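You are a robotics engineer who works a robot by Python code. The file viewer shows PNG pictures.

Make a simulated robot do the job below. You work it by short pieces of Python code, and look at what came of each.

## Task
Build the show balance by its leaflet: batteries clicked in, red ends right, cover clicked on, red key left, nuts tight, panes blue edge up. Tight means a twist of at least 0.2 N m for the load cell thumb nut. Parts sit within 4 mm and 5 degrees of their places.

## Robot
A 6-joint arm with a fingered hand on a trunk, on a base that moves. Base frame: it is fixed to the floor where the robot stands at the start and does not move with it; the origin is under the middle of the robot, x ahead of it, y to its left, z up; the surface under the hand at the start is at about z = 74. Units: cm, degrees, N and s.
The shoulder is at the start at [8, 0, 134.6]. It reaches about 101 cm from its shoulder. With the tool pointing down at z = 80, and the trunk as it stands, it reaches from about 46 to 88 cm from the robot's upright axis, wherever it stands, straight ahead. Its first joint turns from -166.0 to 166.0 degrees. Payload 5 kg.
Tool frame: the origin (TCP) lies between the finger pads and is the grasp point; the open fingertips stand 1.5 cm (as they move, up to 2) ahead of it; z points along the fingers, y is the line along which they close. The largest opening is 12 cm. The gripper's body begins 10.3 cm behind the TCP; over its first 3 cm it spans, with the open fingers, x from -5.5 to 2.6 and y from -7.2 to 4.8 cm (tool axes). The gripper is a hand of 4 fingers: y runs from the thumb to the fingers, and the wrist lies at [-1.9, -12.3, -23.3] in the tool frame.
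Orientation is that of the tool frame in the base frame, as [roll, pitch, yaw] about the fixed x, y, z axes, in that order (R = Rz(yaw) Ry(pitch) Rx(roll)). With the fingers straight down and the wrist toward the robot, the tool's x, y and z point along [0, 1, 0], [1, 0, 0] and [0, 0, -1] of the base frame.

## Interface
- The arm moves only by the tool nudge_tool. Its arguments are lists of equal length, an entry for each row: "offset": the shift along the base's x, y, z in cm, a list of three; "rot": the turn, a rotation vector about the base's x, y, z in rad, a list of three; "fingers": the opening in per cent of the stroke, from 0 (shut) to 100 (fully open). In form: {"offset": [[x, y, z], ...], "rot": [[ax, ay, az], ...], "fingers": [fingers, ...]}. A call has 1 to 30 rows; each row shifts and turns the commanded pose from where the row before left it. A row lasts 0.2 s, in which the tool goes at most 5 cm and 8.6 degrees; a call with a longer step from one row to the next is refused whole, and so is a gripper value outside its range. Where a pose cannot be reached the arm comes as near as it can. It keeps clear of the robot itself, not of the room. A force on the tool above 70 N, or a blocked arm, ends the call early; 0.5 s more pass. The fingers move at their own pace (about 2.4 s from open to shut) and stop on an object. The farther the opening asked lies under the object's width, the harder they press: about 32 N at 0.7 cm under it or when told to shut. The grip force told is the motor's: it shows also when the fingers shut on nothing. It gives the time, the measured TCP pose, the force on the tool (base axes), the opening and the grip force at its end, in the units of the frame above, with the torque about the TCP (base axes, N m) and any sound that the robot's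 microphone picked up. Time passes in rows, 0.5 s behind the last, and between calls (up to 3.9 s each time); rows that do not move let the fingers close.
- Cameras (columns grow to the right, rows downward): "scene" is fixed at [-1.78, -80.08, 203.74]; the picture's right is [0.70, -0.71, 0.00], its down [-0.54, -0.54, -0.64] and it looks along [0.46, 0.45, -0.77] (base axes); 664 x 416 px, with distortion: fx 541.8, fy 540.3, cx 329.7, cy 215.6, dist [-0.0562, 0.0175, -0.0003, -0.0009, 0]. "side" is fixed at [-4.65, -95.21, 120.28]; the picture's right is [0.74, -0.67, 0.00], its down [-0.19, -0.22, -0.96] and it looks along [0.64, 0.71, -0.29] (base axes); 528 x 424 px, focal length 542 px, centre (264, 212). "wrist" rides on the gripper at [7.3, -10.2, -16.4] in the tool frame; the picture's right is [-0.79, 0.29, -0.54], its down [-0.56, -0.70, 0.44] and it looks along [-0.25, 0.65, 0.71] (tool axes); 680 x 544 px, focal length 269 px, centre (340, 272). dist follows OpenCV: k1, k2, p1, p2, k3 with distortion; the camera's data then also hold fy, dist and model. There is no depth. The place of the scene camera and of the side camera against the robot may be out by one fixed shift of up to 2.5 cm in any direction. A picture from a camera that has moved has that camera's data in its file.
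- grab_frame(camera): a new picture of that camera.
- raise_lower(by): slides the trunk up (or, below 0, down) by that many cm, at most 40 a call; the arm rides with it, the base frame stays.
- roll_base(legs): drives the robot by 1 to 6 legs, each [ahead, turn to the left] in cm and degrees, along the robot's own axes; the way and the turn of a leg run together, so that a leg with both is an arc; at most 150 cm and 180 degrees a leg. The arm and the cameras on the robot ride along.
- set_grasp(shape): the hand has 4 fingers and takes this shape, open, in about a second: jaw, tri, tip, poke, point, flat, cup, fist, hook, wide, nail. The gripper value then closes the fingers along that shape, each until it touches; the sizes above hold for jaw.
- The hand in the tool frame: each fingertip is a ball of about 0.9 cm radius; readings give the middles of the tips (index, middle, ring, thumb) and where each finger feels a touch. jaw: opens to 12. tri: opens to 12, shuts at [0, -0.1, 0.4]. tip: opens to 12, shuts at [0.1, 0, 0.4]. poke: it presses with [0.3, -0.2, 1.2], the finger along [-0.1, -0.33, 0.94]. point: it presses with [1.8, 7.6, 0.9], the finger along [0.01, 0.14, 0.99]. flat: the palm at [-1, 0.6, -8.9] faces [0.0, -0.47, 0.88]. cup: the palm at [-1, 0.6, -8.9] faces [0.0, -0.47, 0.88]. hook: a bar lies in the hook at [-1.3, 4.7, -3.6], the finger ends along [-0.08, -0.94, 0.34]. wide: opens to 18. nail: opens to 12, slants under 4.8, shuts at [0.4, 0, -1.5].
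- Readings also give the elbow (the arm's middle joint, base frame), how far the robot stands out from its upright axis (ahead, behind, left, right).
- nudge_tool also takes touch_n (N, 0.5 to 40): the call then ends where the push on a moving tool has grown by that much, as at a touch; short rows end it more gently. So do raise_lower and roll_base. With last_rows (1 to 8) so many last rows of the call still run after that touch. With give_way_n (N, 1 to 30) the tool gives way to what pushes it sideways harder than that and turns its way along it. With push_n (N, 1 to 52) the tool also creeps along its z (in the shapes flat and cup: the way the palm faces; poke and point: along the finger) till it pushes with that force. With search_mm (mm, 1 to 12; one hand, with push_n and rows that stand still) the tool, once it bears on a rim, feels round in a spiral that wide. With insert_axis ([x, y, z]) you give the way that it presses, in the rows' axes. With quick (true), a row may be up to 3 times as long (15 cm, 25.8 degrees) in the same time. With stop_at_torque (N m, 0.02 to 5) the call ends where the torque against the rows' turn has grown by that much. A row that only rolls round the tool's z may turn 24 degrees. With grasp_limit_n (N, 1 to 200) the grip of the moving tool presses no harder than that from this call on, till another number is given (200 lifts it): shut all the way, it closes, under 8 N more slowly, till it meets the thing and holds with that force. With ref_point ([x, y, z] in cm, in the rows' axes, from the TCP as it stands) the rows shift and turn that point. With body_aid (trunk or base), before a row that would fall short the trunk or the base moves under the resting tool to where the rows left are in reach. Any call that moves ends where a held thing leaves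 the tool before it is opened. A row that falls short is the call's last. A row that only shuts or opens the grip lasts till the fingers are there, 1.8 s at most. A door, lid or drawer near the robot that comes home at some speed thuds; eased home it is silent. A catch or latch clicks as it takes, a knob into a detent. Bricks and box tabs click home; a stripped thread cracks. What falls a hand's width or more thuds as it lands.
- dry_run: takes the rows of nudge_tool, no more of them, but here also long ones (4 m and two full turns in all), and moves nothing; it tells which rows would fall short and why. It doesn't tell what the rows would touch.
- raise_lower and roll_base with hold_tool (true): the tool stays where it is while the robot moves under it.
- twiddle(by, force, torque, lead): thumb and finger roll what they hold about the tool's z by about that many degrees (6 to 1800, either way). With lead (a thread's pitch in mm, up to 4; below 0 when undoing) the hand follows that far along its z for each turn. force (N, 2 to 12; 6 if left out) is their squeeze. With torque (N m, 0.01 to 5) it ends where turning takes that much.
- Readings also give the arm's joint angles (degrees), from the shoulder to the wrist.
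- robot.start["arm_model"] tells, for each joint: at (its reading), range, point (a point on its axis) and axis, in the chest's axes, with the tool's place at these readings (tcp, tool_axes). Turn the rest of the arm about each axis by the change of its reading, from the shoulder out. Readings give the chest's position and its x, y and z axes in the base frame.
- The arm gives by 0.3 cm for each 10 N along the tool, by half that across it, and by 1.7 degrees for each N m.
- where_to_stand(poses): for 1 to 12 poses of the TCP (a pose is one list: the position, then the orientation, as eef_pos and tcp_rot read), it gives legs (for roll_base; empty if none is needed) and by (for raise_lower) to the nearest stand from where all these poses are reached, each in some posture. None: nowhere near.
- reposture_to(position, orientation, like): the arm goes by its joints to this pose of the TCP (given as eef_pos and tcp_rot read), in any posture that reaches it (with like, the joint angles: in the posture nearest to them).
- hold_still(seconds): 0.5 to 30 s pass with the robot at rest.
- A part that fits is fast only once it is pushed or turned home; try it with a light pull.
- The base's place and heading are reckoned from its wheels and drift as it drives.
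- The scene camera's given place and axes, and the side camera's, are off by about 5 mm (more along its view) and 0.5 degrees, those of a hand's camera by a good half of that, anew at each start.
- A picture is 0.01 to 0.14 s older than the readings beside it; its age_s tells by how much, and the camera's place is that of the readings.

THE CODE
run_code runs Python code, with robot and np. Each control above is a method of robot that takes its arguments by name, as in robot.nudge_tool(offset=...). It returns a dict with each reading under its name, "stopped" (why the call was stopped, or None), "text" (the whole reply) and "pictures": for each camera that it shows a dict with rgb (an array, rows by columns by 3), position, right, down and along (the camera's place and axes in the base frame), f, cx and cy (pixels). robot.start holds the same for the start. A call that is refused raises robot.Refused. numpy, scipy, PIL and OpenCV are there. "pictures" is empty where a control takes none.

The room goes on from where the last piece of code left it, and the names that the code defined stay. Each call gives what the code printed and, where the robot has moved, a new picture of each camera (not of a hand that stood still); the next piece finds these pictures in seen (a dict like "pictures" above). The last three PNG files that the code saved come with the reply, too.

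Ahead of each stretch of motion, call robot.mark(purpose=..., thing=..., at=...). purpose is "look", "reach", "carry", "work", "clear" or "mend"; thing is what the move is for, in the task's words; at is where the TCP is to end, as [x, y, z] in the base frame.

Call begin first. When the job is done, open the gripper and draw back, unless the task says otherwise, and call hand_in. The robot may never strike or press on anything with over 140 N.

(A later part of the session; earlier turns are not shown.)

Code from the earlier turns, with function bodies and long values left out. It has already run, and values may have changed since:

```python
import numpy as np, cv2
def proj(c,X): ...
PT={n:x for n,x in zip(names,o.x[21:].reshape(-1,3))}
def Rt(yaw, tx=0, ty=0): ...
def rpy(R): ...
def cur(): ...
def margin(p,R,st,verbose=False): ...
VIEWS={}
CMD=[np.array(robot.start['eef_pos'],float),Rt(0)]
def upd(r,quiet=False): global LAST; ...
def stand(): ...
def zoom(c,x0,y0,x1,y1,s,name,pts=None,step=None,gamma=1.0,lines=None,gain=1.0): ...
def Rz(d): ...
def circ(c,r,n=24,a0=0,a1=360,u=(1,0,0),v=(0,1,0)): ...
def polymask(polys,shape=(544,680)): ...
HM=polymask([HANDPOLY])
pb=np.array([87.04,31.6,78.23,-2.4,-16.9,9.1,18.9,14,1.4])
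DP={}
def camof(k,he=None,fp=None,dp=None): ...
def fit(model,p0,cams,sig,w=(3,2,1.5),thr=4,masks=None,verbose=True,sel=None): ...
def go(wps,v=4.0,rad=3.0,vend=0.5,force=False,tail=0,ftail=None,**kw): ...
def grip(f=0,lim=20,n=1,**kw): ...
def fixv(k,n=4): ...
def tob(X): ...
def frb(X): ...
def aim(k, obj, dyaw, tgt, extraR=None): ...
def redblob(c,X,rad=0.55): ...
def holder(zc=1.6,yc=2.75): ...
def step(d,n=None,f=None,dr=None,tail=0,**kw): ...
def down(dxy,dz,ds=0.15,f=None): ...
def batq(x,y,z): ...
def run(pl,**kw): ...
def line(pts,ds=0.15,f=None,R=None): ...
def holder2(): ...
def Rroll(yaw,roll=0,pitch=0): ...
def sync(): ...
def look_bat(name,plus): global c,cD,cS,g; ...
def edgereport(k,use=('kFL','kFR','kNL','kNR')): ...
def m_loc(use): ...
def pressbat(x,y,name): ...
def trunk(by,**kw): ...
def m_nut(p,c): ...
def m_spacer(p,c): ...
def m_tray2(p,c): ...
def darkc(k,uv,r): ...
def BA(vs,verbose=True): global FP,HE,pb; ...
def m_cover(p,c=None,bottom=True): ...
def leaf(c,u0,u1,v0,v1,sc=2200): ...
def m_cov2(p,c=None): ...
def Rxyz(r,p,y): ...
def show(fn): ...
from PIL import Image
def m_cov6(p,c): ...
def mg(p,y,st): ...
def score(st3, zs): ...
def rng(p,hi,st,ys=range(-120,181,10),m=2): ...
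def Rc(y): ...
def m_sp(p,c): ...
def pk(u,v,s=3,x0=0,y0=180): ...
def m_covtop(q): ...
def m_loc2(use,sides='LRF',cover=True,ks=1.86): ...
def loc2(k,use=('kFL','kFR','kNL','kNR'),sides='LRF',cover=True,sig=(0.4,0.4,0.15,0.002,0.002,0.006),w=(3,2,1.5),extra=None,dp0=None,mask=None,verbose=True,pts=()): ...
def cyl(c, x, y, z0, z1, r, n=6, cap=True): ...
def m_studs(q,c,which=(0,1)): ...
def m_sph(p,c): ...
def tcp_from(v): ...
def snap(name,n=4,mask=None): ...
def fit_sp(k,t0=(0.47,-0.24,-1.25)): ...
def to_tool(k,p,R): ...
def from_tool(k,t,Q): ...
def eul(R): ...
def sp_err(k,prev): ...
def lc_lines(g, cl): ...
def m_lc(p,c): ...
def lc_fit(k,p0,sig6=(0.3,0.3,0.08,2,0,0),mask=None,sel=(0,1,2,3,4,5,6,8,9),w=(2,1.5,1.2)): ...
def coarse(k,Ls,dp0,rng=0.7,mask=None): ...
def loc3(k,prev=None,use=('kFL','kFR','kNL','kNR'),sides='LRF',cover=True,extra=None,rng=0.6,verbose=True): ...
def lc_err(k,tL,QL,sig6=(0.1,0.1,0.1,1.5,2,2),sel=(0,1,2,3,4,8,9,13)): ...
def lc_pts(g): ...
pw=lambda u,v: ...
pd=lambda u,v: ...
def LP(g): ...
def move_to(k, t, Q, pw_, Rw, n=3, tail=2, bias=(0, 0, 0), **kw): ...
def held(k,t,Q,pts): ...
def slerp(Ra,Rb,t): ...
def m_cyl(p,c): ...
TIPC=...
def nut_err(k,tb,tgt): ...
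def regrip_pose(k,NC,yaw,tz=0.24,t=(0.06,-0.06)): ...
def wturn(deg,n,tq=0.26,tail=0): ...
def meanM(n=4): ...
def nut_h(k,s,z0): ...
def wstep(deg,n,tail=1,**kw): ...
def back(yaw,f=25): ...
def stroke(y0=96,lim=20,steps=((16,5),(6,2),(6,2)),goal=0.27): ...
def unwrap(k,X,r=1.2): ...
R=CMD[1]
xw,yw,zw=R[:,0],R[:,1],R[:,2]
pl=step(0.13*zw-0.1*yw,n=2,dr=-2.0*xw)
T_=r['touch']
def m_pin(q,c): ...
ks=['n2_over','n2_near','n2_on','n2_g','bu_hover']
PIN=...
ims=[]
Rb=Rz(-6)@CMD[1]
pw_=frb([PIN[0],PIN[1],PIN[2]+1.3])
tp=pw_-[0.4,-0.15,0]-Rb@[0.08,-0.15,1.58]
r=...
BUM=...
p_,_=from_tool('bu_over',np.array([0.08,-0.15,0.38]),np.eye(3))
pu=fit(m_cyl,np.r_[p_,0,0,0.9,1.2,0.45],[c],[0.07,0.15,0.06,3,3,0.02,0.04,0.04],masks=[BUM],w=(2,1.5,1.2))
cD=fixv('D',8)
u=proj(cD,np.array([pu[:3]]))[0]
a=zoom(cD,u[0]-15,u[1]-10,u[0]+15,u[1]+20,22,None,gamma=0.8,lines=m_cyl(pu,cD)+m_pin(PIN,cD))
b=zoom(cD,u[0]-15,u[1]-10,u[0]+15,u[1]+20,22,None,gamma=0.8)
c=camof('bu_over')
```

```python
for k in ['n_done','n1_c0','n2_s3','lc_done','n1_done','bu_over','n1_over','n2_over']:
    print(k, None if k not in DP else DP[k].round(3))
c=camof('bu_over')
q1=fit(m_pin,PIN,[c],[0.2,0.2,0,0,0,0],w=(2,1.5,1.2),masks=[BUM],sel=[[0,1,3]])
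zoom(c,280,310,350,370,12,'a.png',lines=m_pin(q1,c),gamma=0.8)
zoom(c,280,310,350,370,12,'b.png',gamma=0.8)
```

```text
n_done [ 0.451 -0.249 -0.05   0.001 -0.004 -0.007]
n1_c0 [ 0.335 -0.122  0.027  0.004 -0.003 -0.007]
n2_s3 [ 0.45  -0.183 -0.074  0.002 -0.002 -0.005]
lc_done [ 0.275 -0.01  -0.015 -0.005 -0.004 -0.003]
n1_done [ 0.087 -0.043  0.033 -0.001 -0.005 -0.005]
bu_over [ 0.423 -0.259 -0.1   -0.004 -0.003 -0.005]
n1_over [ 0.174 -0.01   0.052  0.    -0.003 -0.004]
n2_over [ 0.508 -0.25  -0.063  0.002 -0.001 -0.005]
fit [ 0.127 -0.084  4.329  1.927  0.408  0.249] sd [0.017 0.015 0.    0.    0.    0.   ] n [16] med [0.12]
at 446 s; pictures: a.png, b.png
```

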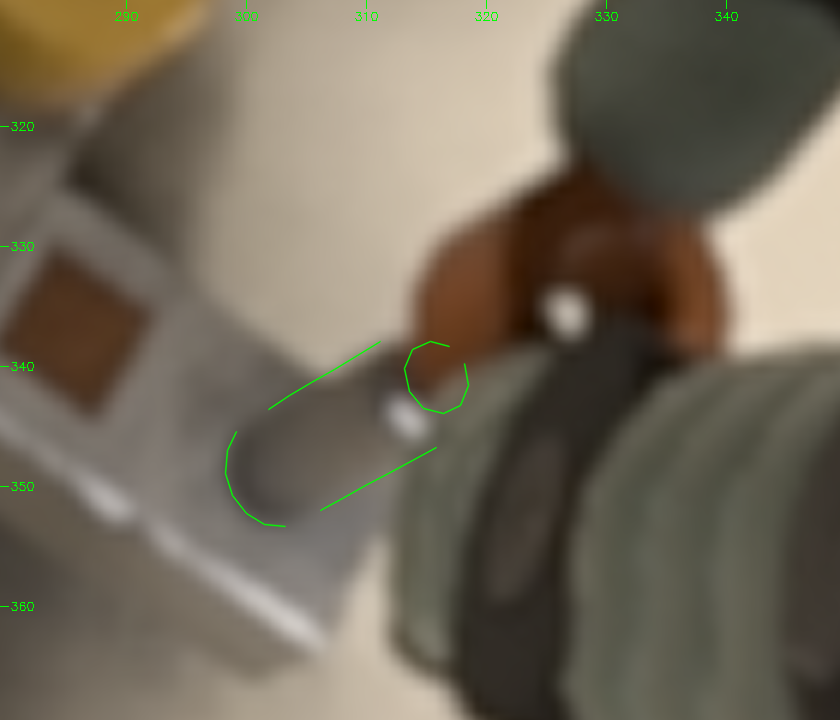

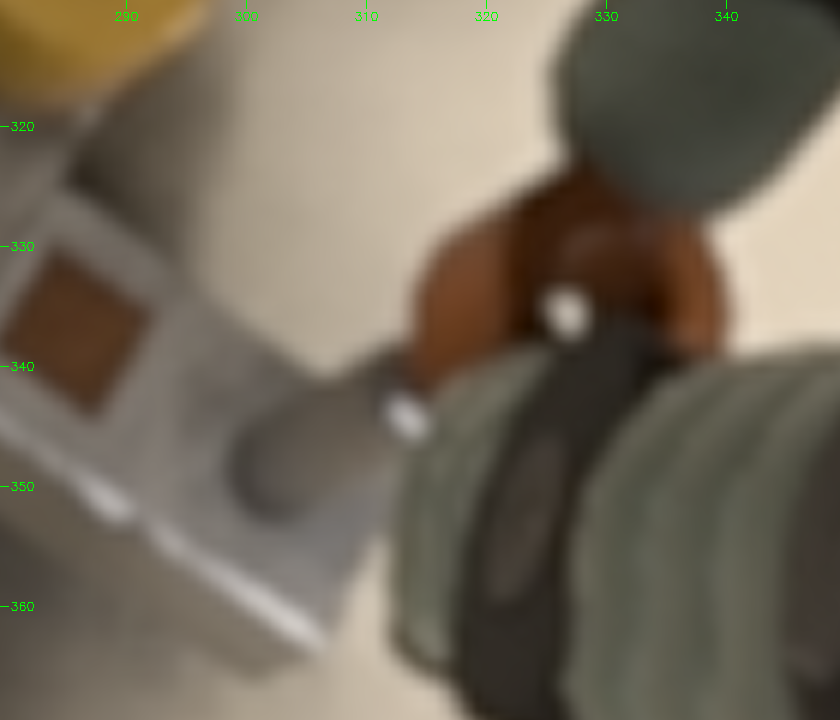

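```python
Rb=Rxyz(pu[3],pu[4],0)
tU,QU=to_tool('bu_over',pu[:3],Rb); tUb=tU+QU@np.array([0,0,-pu[6]])
print(tU,tUb)
b,e=nut_err('bu_over',tUb,[0.08,-0.05])
robot.mark(purpose='carry',thing='bush onto the load cell pin',at=[87.4,31.5,81.7])
r=run(step(e+[0,0,4.62-b[2]],n=3,tail=2))
snap('bu_near',mask=BUM); loc3('bu_near','bu_over',use=('kFL','kNL','kNR'),rng=0.3)
b,e=nut_err('bu_near',tUb,[0.08,-0.05])
c=camof('bu_near')
q2=fit(m_pin,q1,[c],[0.2,0.2,0,0,0,0],w=(2,1.5,1.2),masks=[BUM],sel=[[0,1,3]])
pB,RB=from_tool('bu_near',tU,QU)
zoom(c,280,310,350,370,12,'a.png',lines=m_pin(q2,c)+m_cyl(np.r_[pB,eul(RB)[:2],pu[5:]],c),gamma=0.8)
```

```text
[ 0.13385775 -0.16070552  0.40077915] [ 0.13139091 -0.21859063  1.57026605]
hole [-0.189 -0.053  5.727] err [0.269 0.003]
t 446.9 pos [87.45, 31.57, 84.19] yaw 1.9 z [ 0.035  0.005 -0.999] F [-0.6, 0.6, -0.1] M [-0.05, 0.0, 0.02] w 0.83 g 6.0 stop None
   >> mean force: [-0.01, 0.56, -0.29]
   >> touch: [[0.16, 0.63, 0.43], -, -, [0.05, -1.0, 0.39]]
   >> joints allow a turn about the tool's z of: [70.0, -100.0]
   cmd [87.54 31.5  84.1 ] err [-0.09  0.07  0.09]
loc bu_near [ 0.407 -0.208 -0.077] [-0.24 -0.15 -0.29] sd [0.008 0.01  0.014] n 159 med 0.16
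hole [0.12  0.077 4.533] err [-0.04  -0.127]
fit [ 0.129 -0.089  4.329  1.927  0.408  0.249] sd [0.018 0.015 0.    0.    0.    0.   ] n [11] med [0.08]
at 447 s; pictures: scene, wrist, side, a.png
```

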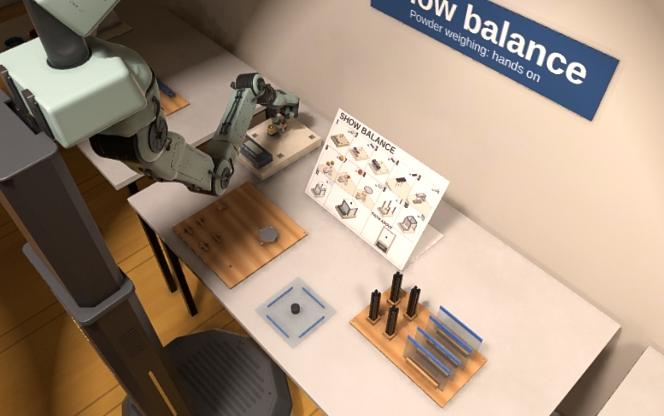

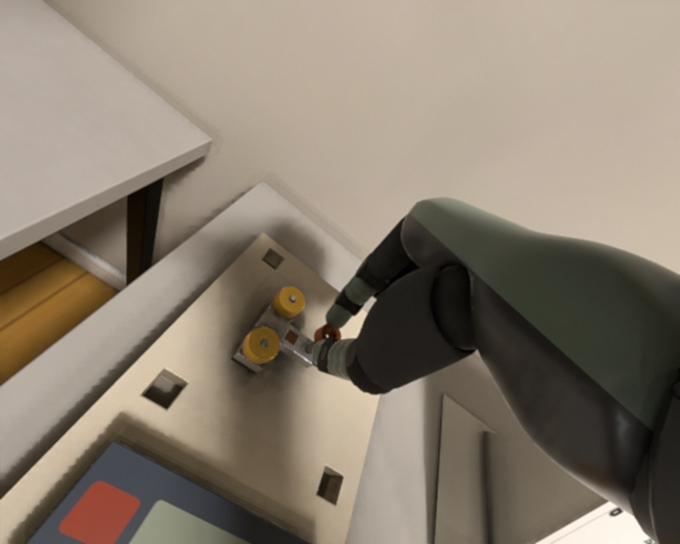

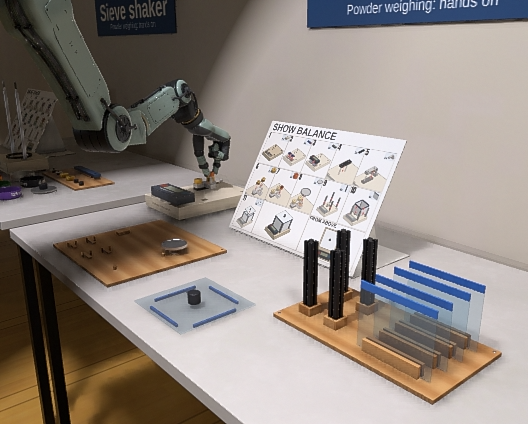

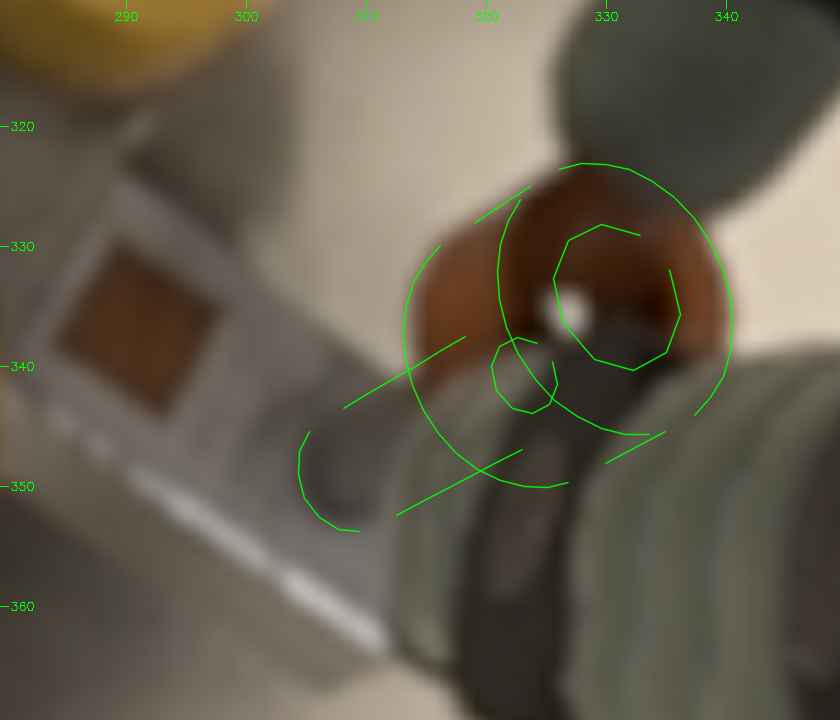

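```python
r=run(line([e+[0,0,-0.03],[0,0,-1.3]],ds=0.13),touch_n=2)
snap('bu_in',mask=BUM); loc3('bu_in','bu_near',use=('kFL','kNL','kNR'),rng=0.3)
b,e=nut_err('bu_in',tUb,[0.08,-0.05])
c=camof('bu_in')
pB,RB=from_tool('bu_in',tU,QU)
zoom(c,280,310,350,370,12,'a.png',lines=m_pin(q2,c)+m_cyl(np.r_[pB,eul(RB)[:2],pu[5:]],c),gamma=0.8)
```

```text
t 448.7 pos [87.39, 31.37, 83.73] yaw 1.9 z [ 0.035  0.005 -0.999] F [-0.5, 0.9, 0.8] M [0.01, 0.0, 0.03] w 0.84 g 5.6 stop stopped in row 7: the force on the tool changed by as much as was asked; the commanded pose now lies on the row's line, as far along as the tool got
   >> touch: [[0.26, 0.7, 0.52], -, -, [0.01, -0.98, 0.57]]
   >> joints allow a turn about the tool's z of: [60.0, -100.0]
   >> stopped in row 7: the force on the tool changed by as much as was asked; the commanded pose now lies on the row's line, as far along as the tool got
loc bu_in [ 0.403 -0.249  0.054] [-0.32 -0.16 -0.38] sd [0.008 0.011 0.014] n 156 med 0.18
hole [ 0.088 -0.043  4.139] err [-0.008 -0.007]
at 449 s; pictures: scene, wrist, side, a.png
```

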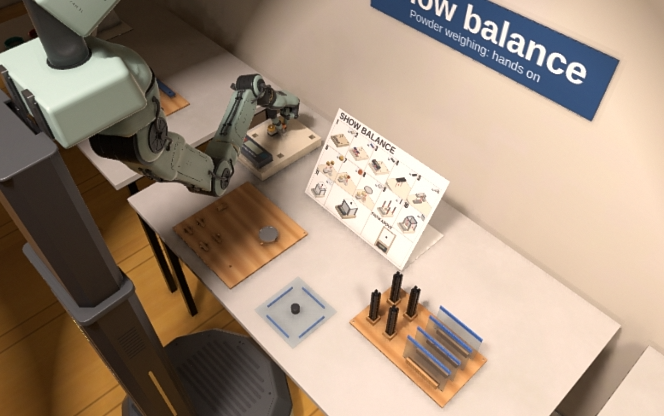

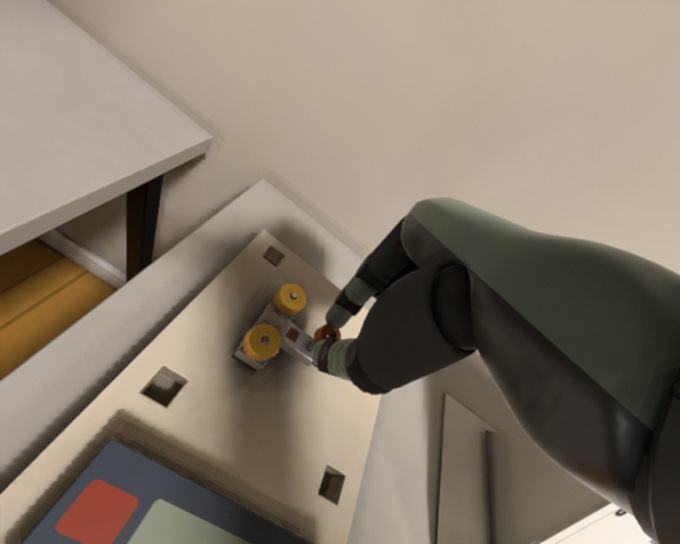

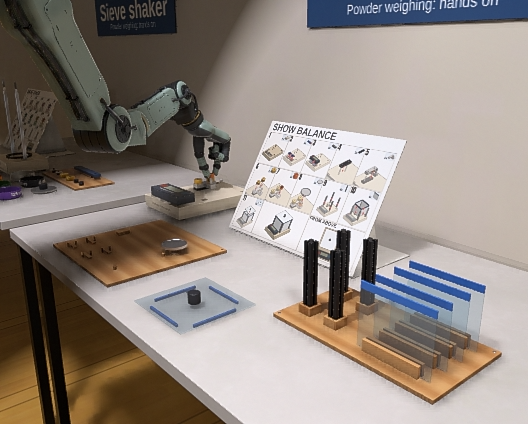

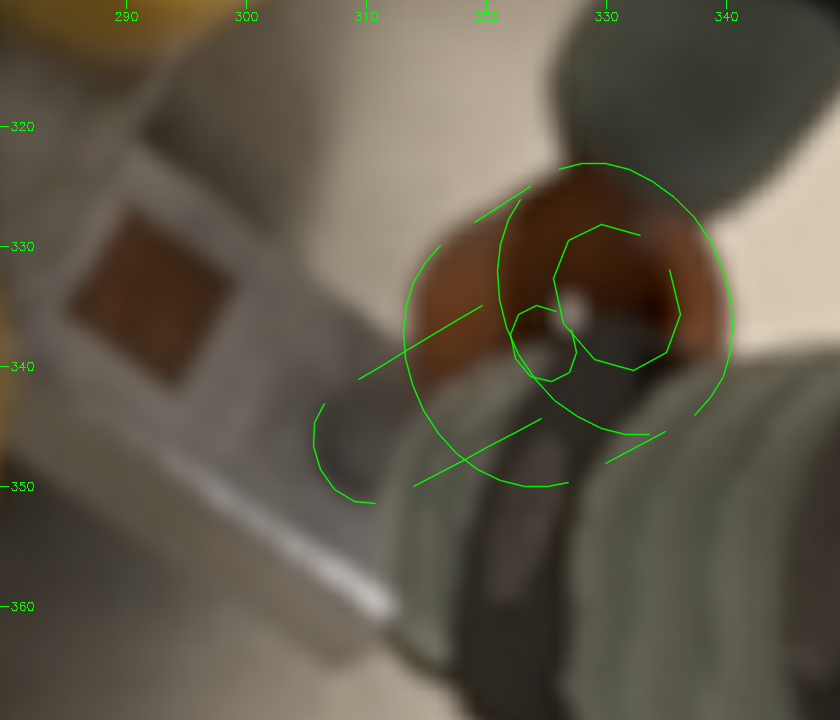

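```python
r=upd(robot.hold_still(seconds=1.0))
print(CMD[0],cur()[0])
```

```text
t 449.7 pos [87.4, 31.37, 83.72] yaw 1.9 z [ 0.035  0.005 -0.999] F [-0.7, -0.7, 1.4] M [-0.01, 0.05, 0.0] w 0.84 g 6.1 stop None
   >> mean force: [-0.71, -0.2, 1.03]
   >> touch: [[0.22, 0.77, 0.53], -, -, [0.02, -1.0, 0.55]]
[87.49777343 31.37981241 83.73      ] [87.4  31.37 83.72]
at 450 s; pictures: scene, wrist, side
```

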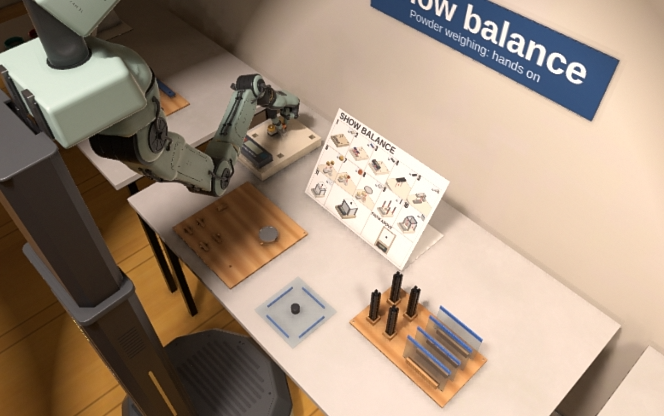

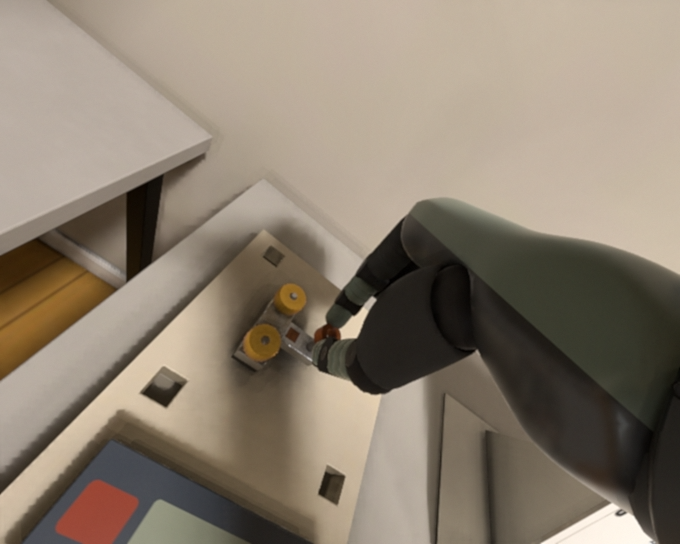

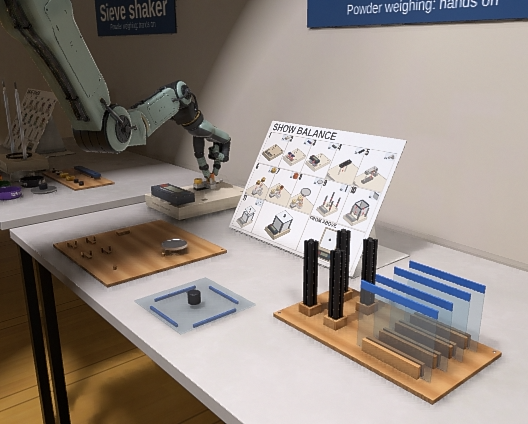

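```python
r=run(line([[-0.12,-0.02,-0.05],[0,0,-1.0]],ds=0.13),touch_n=2.5)
snap('bu_in2',mask=BUM); loc3('bu_in2','bu_in',use=('kFL','kNL','kNR'),rng=0.3)
b,e=nut_err('bu_in2',tUb,[0.08,-0.05])
c=camof('bu_in2')
pB,RB=from_tool('bu_in2',tU,QU)
zoom(c,280,310,350,370,12,'a.png',lines=m_pin(q2,c)+m_cyl(np.r_[pB,eul(RB)[:2],pu[5:]],c),gamma=0.8)
```

```text
t 452.0 pos [87.33, 31.34, 82.76] yaw 1.9 z [ 0.037  0.003 -0.999] F [0.0, 1.7, 1.6] M [-0.02, 0.03, -0.03] w 0.95 g 6.1 stop None
   >> touch: [[0.2, 0.63, 0.58], -, -, [0.01, -0.97, 0.42]]
   >> joints allow a turn about the tool's z of: [60.0, -100.0]
   cmd [87.38 31.36 82.68] err [-0.05 -0.02  0.08]
loc bu_in2 [ 0.37  -0.214 -0.076] [-0.3  -0.17 -0.27] sd [0.008 0.009 0.014] n 154 med 0.16
hole [-0.007 -0.101  3.219] err [0.087 0.051]
at 452 s; pictures: scene, wrist, side, a.png
```

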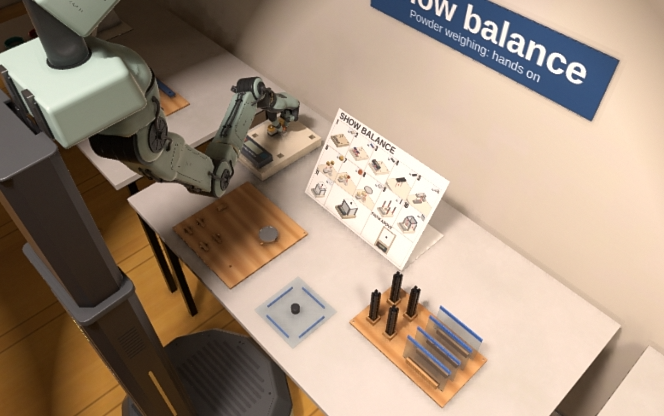

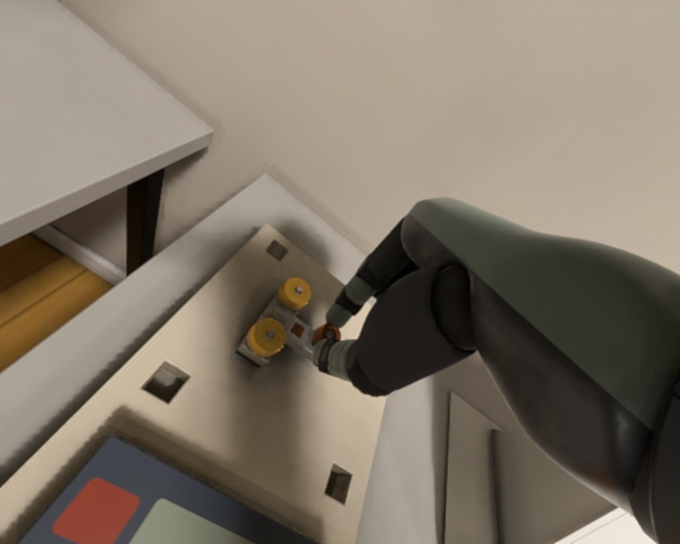

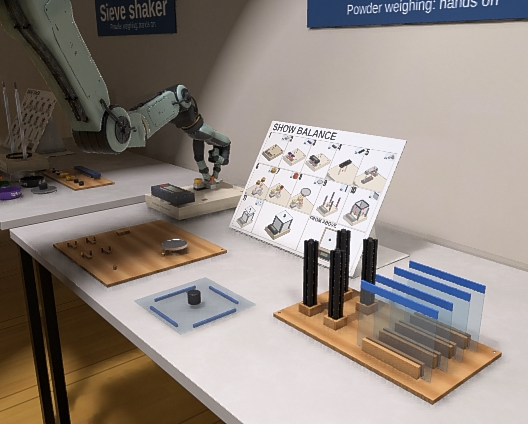

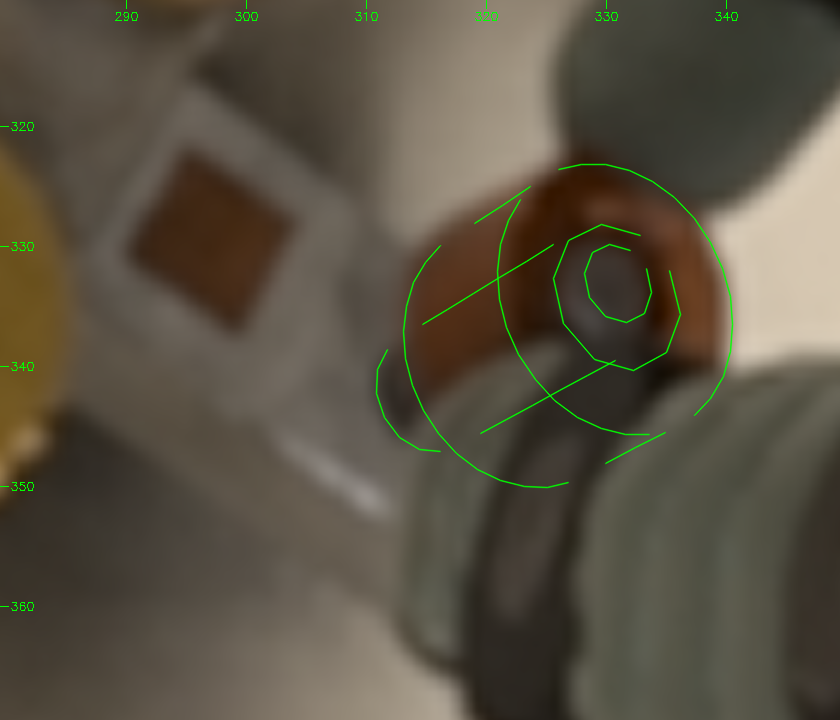

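```python
r=run(line([[0.02,0.06,-0.05],[0,0,-1.25]],ds=0.13),touch_n=2.5)
print(r['fingertips'])
snap('bu_in3',mask=BUM); loc3('bu_in3','bu_in2',use=('kFL','kNL','kNR'),rng=0.3)
b,e=nut_err('bu_in3',tUb,[0.08,-0.05])
c=camof('bu_in3')
pB,RB=from_tool('bu_in3',tU,QU)
zoom(c,280,300,360,370,11,'a.png',lines=m_pin(q2,c)+m_cyl(np.r_[pB,eul(RB)[:2],pu[5:]],c),gamma=0.8)
```

```text
t 454.4 pos [87.41, 31.46, 81.58] yaw 1.9 z [ 0.037  0.003 -0.999] F [-0.1, 1.1, 1.3] M [0.0, 0.0, -0.03] w 0.95 g 5.4 stop None
   >> touch: [[0.17, 0.69, 0.49], -, -, [-0.06, -1.05, 0.4]]
   >> joints allow a turn about the tool's z of: [60.0, -90.0]
   cmd [87.4  31.42 81.38] err [0.01 0.04 0.2 ]
[[0.23, 1.39, 0.51], [-1.12, -0.3, -6.96], [-3.27, -0.57, -7.69], [-0.02, -1.69, 0.42]]
loc bu_in3 [ 0.248 -0.237 -0.113] [-0.24 -0.15 -0.27] sd [0.006 0.008 0.012] n 148 med 0.17
hole [ 0.01  -0.008  1.975] err [ 0.07  -0.042]
at 454 s; pictures: scene, wrist, side, a.png
```

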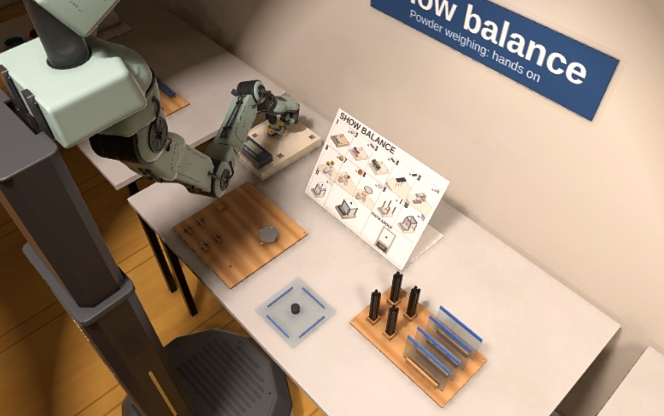

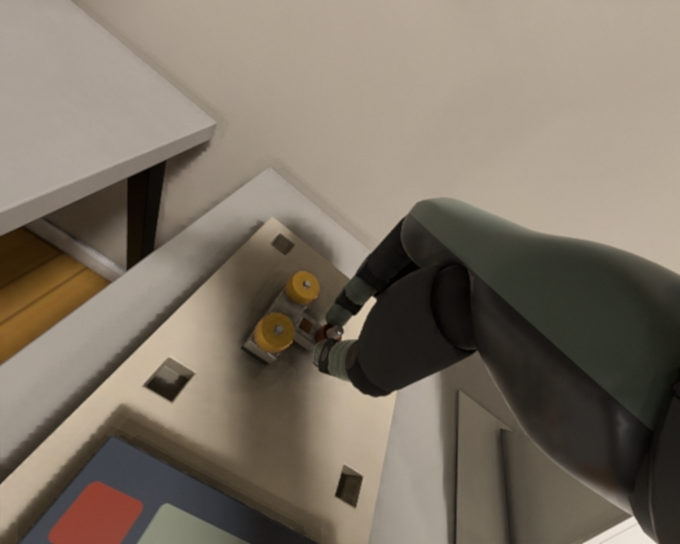

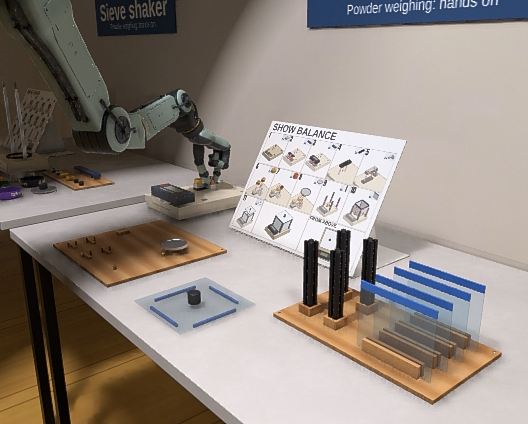

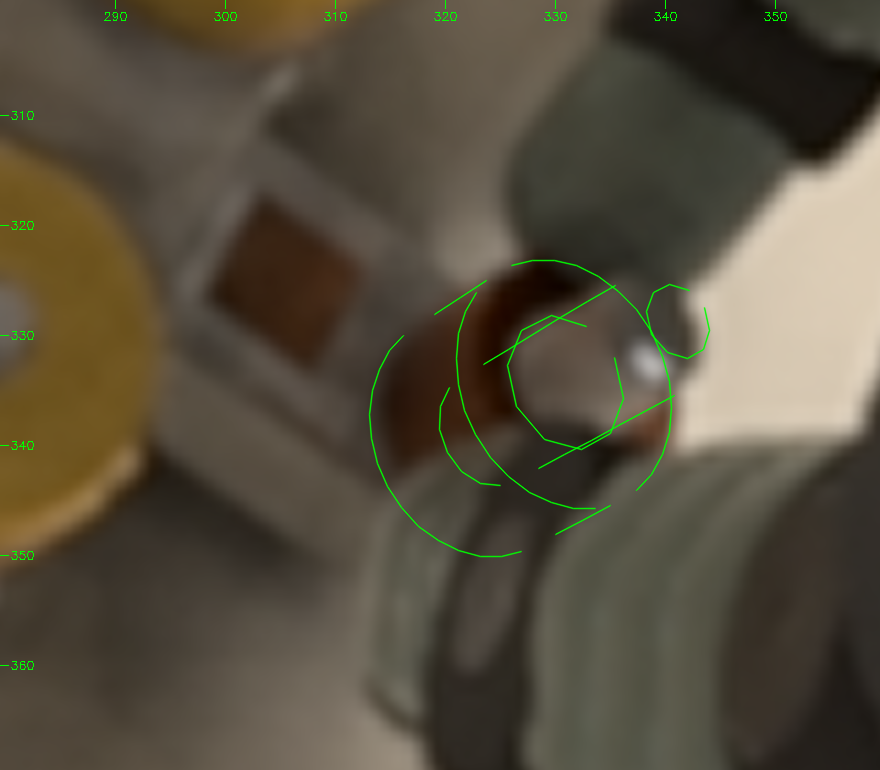

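```python
P0=np.array([56.0,3.2,76.9])
res=[]
for k in VIEWS:
    c=camof(k)
    d=(P0-c['position'])@c['along']
    if d>2:
        u=proj(c,P0)[0]
        mk=VIEWS[k].get('mask',HM)
        if 20<u[0]<660 and 20<u[1]<524: res.append((k,round(np.linalg.norm(P0-c['position']),1),u.round(0).tolist(),int(mk[int(u[1]),int(u[0])]),k in DP,c['position'].round(0).tolist()))
for a in res: print(a)
cD=fixv('D',8); cS=fixv('S',8)
u=proj(cD,P0)[0]; zoom(cD,u[0]-25,u[1]-18,u[0]+25,u[1]+22,18,'a.png')
u=proj(cS,P0)[0]; zoom(cS,u[0]-22,u[1]-18,u[0]+22,u[1]+20,18,'b.png')
```

```text
('w0', np.float64(49.6), [364.0, 431.0], 0, True, [45.0, 31.0, 116.0])
('b1_hover', np.float64(40.8), [448.0, 341.0], 1, True, [35.0, 30.0, 99.0])
('b1_low', np.float64(37.8), [486.0, 325.0], 1, True, [35.0, 30.0, 93.0])
('b1_grip', np.float64(36.6), [486.0, 321.0], 1, False, [35.0, 29.0, 93.0])
('b1_open', np.float64(36.9), [483.0, 323.0], 1, False, [36.0, 29.0, 93.0])
('b1_lift', np.float64(38.0), [464.0, 327.0], 1, False, [35.0, 29.0, 96.0])
('b2_hover', np.float64(40.9), [465.0, 301.0], 1, True, [31.0, 29.0, 96.0])
('b3_hover', np.float64(32.8), [423.0, 297.0], 1, True, [35.0, 21.0, 95.0])
('sp_hover', np.float64(28.0), [417.0, 383.0], 1, False, [37.0, -5.0, 95.0])
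('sp_low', np.float64(24.9), [459.0, 374.0], 0, False, [37.0, -5.0, 91.0])
('sp_grip', np.float64(24.8), [461.0, 373.0], 0, False, [37.0, -5.0, 90.0])
('sp_lift', np.float64(26.7), [429.0, 378.0], 1, False, [37.0, -5.0, 94.0])
('lc_hover', np.float64(24.7), [357.0, 479.0], 0, False, [47.0, 15.0, 97.0])
('lc_low', np.float64(22.9), [376.0, 477.0], 0, False, [47.0, 14.0, 95.0])
('lc_down', np.float64(21.4), [395.0, 478.0], 0, False, [47.0, 14.0, 93.0])
('lc_grip', np.float64(21.4), [395.0, 477.0], 0, False, [47.0, 14.0, 93.0])
('lc_lift', np.float64(24.1), [362.0, 470.0], 0, False, [46.0, 14.0, 96.0])
('n2_hover', np.float64(28.7), [440.0, 450.0], 0, False, [34.0, -0.0, 95.0])
('n2_down', np.float64(27.2), [469.0, 453.0], 0, False, [34.0, -0.0, 93.0])
('n2_lift', np.float64(29.5), [433.0, 451.0], 0, False, [34.0, -0.0, 96.0])
('bu_hover', np.float64(33.7), [476.0, 412.0], 0, False, [50.0, 31.0, 95.0])
('bu_down', np.float64(30.3), [501.0, 488.0], 0, False, [47.0, 27.0, 93.0])
('bu_lift', np.float64(32.1), [467.0, 479.0], 0, False, [46.0, 27.0, 96.0])
('bu_hover2', np.float64(31.2), [486.0, 484.0], 0, False, [47.0, 28.0, 94.0])
('bu_grip', np.float64(30.3), [503.0, 483.0], 0, False, [46.0, 27.0, 93.0])
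at 454 s; pictures: a.png, b.png
```

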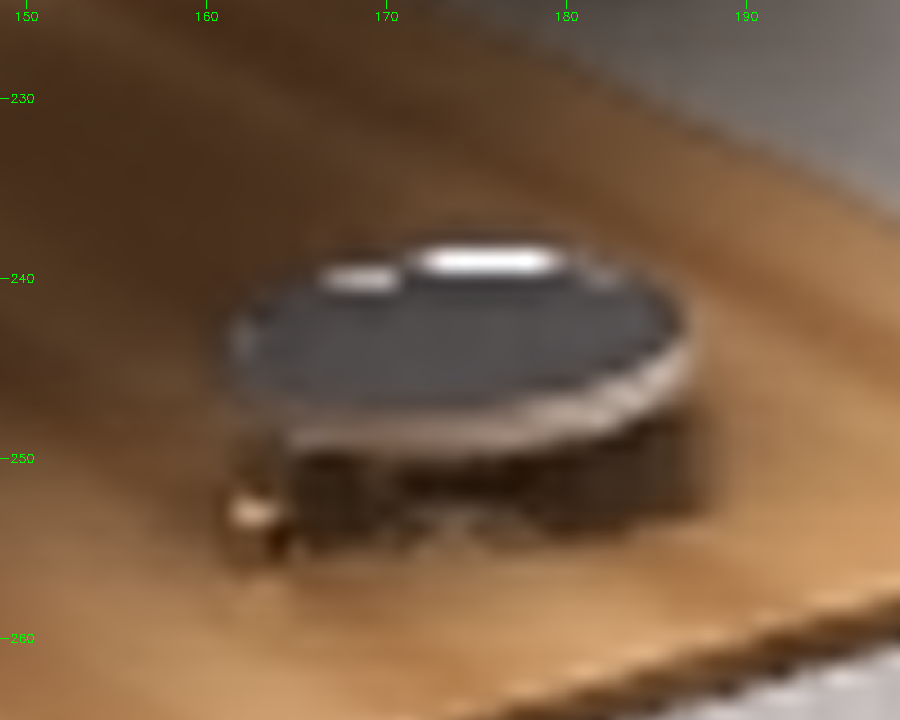

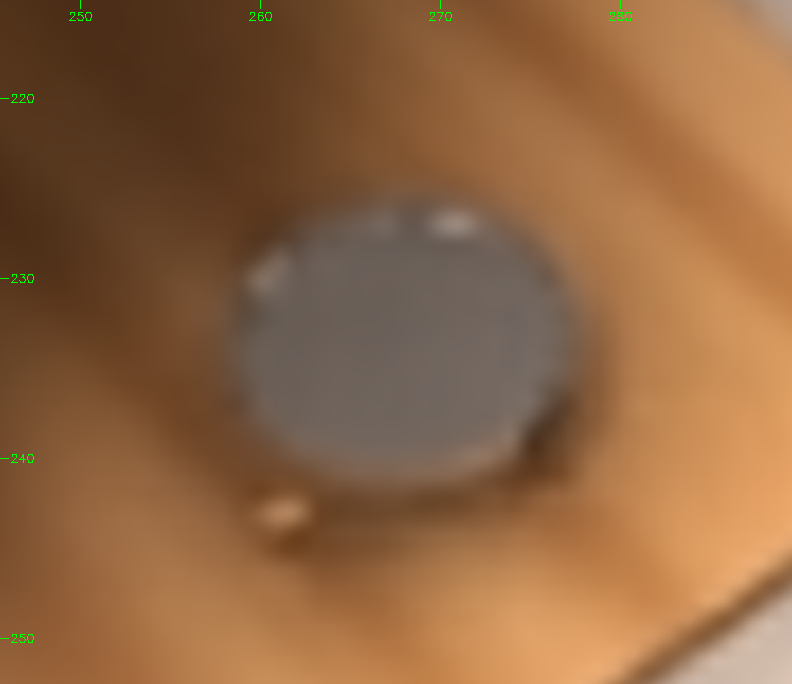

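```python
ims=[]
for k in ['lc_hover','lc_down','n2_hover','sp_low','bu_hover','bu_down']:
    c=camof(k); u=proj(c,P0)[0]; ims.append(zoom(c,u[0]-60,u[1]-60,u[0]+60,u[1]+60,4,None,gamma=0.8))
Image.fromarray(np.vstack([np.hstack(ims[:3]),np.hstack(ims[3:])])).save('a.png')
```

```text
at 454 s; pictures: a.png
```

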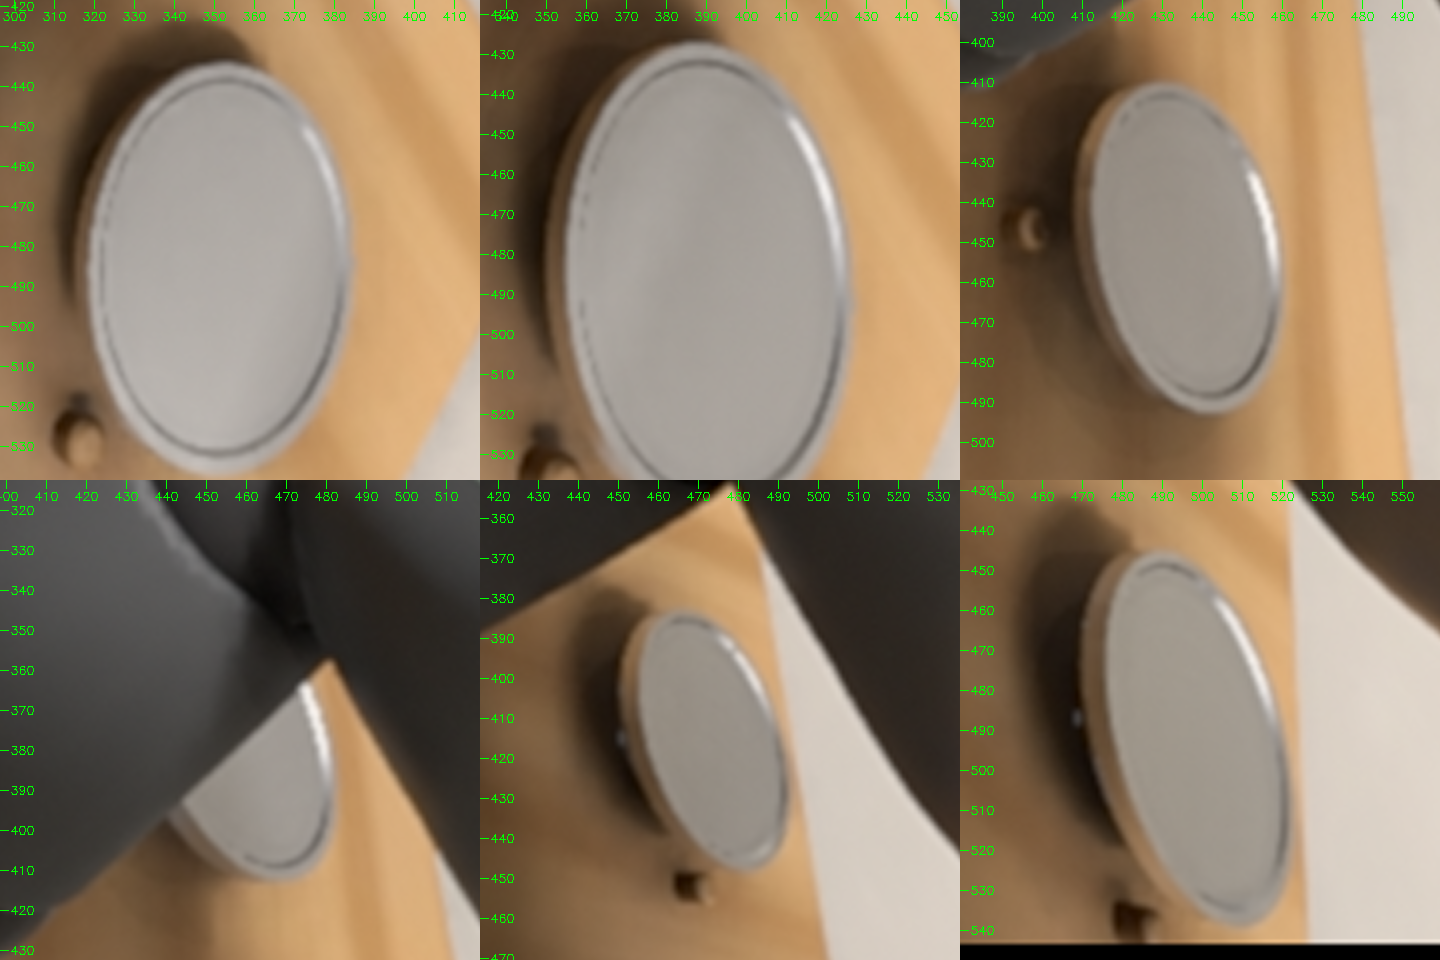

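```python
def m_pan(p,c):
    x,y,z,rx,ry,r,H=p; R=Rxyz(rx,ry,0); cl=(c['position']-[x,y,z])@R; a=np.degrees(np.arctan2(-cl[1],-cl[0]))
    Ls=[circ([0,0,0],r,31,a-85,a+85),circ([0,0,-0.03],r,21,a+115,a+245),circ([0,0,-H],r,21,a+115,a+245)]
    return [l@R.T+[x,y,z] for l in Ls]
ks=['lc_hover','lc_down','n2_hover','n2_down','bu_hover','bu_down']
for k in ks: print(k,VIEWS[k]['read']['robot x, y, heading'],VIEWS[k]['read']['chest position'])
cs=[camof(k) for k in ks]
pp=fit(m_pan,[55.6,3.35,76.9,0,0,3.0,0.5],cs,[0.5,0.5,0.5,0,0,0.3,0.3],w=(4,3,2,1.5))
ims=[]
for c in cs:
    u=proj(c,pp[:3])[0]; ims.append(zoom(c,u[0]-60,u[1]-60,u[0]+60,u[1]+60,4,None,gamma=0.8,lines=m_pan(pp,c)))
Image.fromarray(np.vstack([np.hstack(ims[:3]),np.hstack(ims[3:])])).save('a.png')
```

```text
lc_hover [11.53, -0.1, 0.0] [11.8, -0.07, 136.96]
lc_down [11.53, -0.1, 0.0] [11.79, -0.07, 136.96]
n2_hover [4.77, 0.22, 0.2] [5.13, -0.0, 136.85]
n2_down [4.77, 0.22, 0.2] [5.11, -0.0, 136.85]
bu_hover [17.47, 0.54, 0.7] [17.71, 0.04, 136.99]
bu_down [17.47, 0.54, 0.7] [17.69, 0.02, 136.99]
fit [55.71   3.306 76.798  0.     0.     2.803  0.426] sd [0.008 0.007 0.008 0.    0.    0.005 0.013] n [59, 38, 61, 61, 41, 49] med [0.58, 1.1, 0.56, 0.63, 0.36, 0.74]
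at 454 s; pictures: a.png
```

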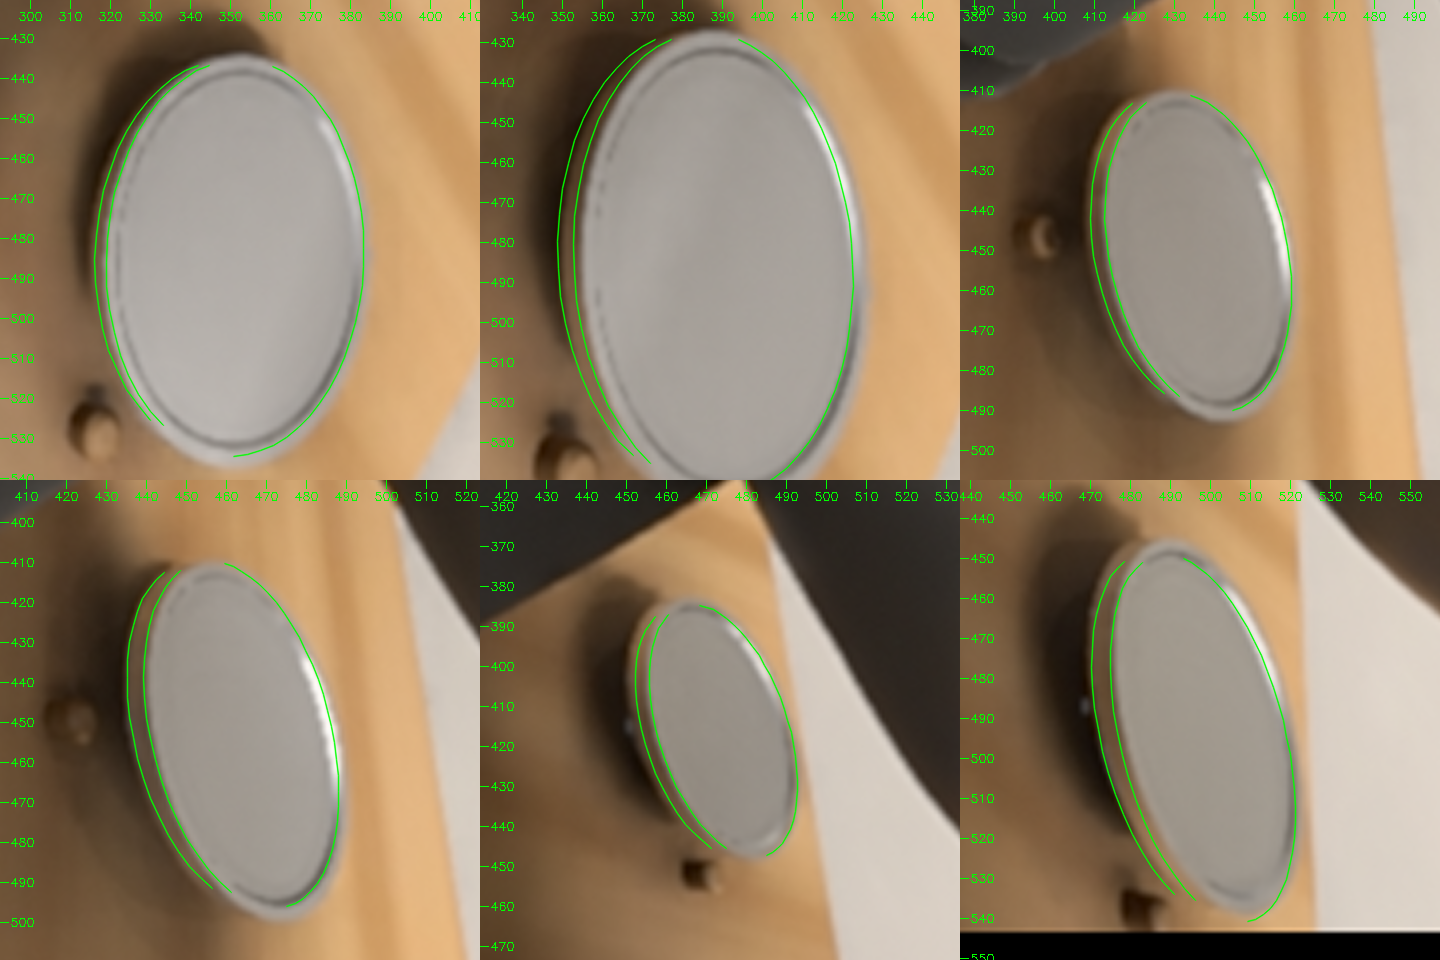

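```python
def m_pan(p,c,full=False):
    x,y,z,rx,ry,r,H=p; R=Rxyz(rx,ry,0); cl=(c['position']-[x,y,z])@R; a=np.degrees(np.arctan2(-cl[1],-cl[0]))
    Ls=[circ([0,0,-0.08],r,31,a-95,a+95),circ([0,0,-0.08],r,21,a+115,a+245),circ([0,0,-H],r,21,a+115,a+245),circ([0,0,-0.08],r-0.27,41)[:-1]]
    return [l@R.T+[x,y,z] for l in Ls]
ims=[]
for k,c,p0 in zip(ks,cs,[(55.7,3.3),(55.8,3.3),(55.7,3.3),(55.7,3.3),(55.65,3.35),(55.65,3.35)]):
    q=fit(m_pan,[*p0,76.9,0,0,2.98,0.55],[c],[0.5,0.5,0,0,0,0.0,0.1],w=(3,2,1.5),sel=[[0,1,2]],verbose=False)
    q=fit(m_pan,q,[c],[0.5,0.5,0,0,0,0.1,0.1],w=(1.5,1.2),sel=[[0,1,2]])
    u=proj(c,q[:3])[0]; ims.append(zoom(c,u[0]-60,u[1]-60,u[0]+60,u[1]+60,4,None,gamma=0.8,lines=m_pan(q,c)))
Image.fromarray(np.vstack([np.hstack(ims[:3]),np.hstack(ims[3:])])).save('a.png')
zoom(cD,45,215,235,295,6,'b.png')
st=stand(); print(st)
for yw in (50,60,65,70,75,80,85,90,100):
    print(yw,[round(margin(np.array([55.65,3.35,z]),Rt(yw),st),1) for z in (76.9,79,81,83,85)])
```

```text
fit [55.713  3.25  76.9    0.     0.     2.904  0.559] sd [0.007 0.007 0.    0.    0.    0.005 0.027] n [49] med [0.1]
fit [55.651  3.303 76.9    0.     0.     2.957  0.102] sd [0.009 0.01  0.    0.    0.    0.007 0.021] n [54] med [0.37]
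fit [55.703  3.268 76.9    0.     0.     2.89   0.556] sd [0.013 0.008 0.    0.    0.    0.008 0.017] n [62] med [0.16]
fit [55.815  3.227 76.9    0.     0.     2.881  0.576] sd [0.011 0.007 0.    0.    0.    0.007 0.014] n [65] med [0.12]
fit [55.737  3.392 76.9    0.     0.     2.865  0.616] sd [0.012 0.013 0.    0.    0.    0.009 0.019] n [66] med [0.16]
fit [55.604  3.469 76.9    0.     0.     2.919  0.391] sd [0.018 0.019 0.    0.    0.    0.013 0.028] n [39] med [0.52]
(17.71, 0.04, 0.7, 136.99)
50 [np.float64(-4.8), np.float64(-4.3), np.float64(-3.6), np.float64(-2.6), np.float64(-1.3)]
60 [np.float64(-0.6), np.float64(-0.1), np.float64(0.7), np.float64(1.7), np.float64(3.1)]
65 [np.float64(1.5), np.float64(2.0), np.float64(2.8), np.float64(3.9), np.float64(5.2)]
70 [np.float64(3.5), np.float64(4.1), np.float64(4.9), np.float64(5.5), np.float64(2.7)]
75 [np.float64(5.6), np.float64(6.2), np.float64(5.4), np.float64(2.7), np.float64(-0.1)]
80 [np.float64(7.6), np.float64(5.3), np.float64(2.7), np.float64(-0.0), np.float64(-2.7)]
85 [np.float64(5.4), np.float64(2.6), np.float64(-0.0), np.float64(-2.7), np.float64(-5.3)]
90 [np.float64(2.8), np.float64(0.1), np.float64(-2.6), np.float64(-5.2), np.float64(-7.9)]
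100 [np.float64(-2.1), np.float64(-4.8), np.float64(-7.5), np.float64(-10.1), np.float64(-12.7)]
at 454 s; pictures: a.png, b.png
```

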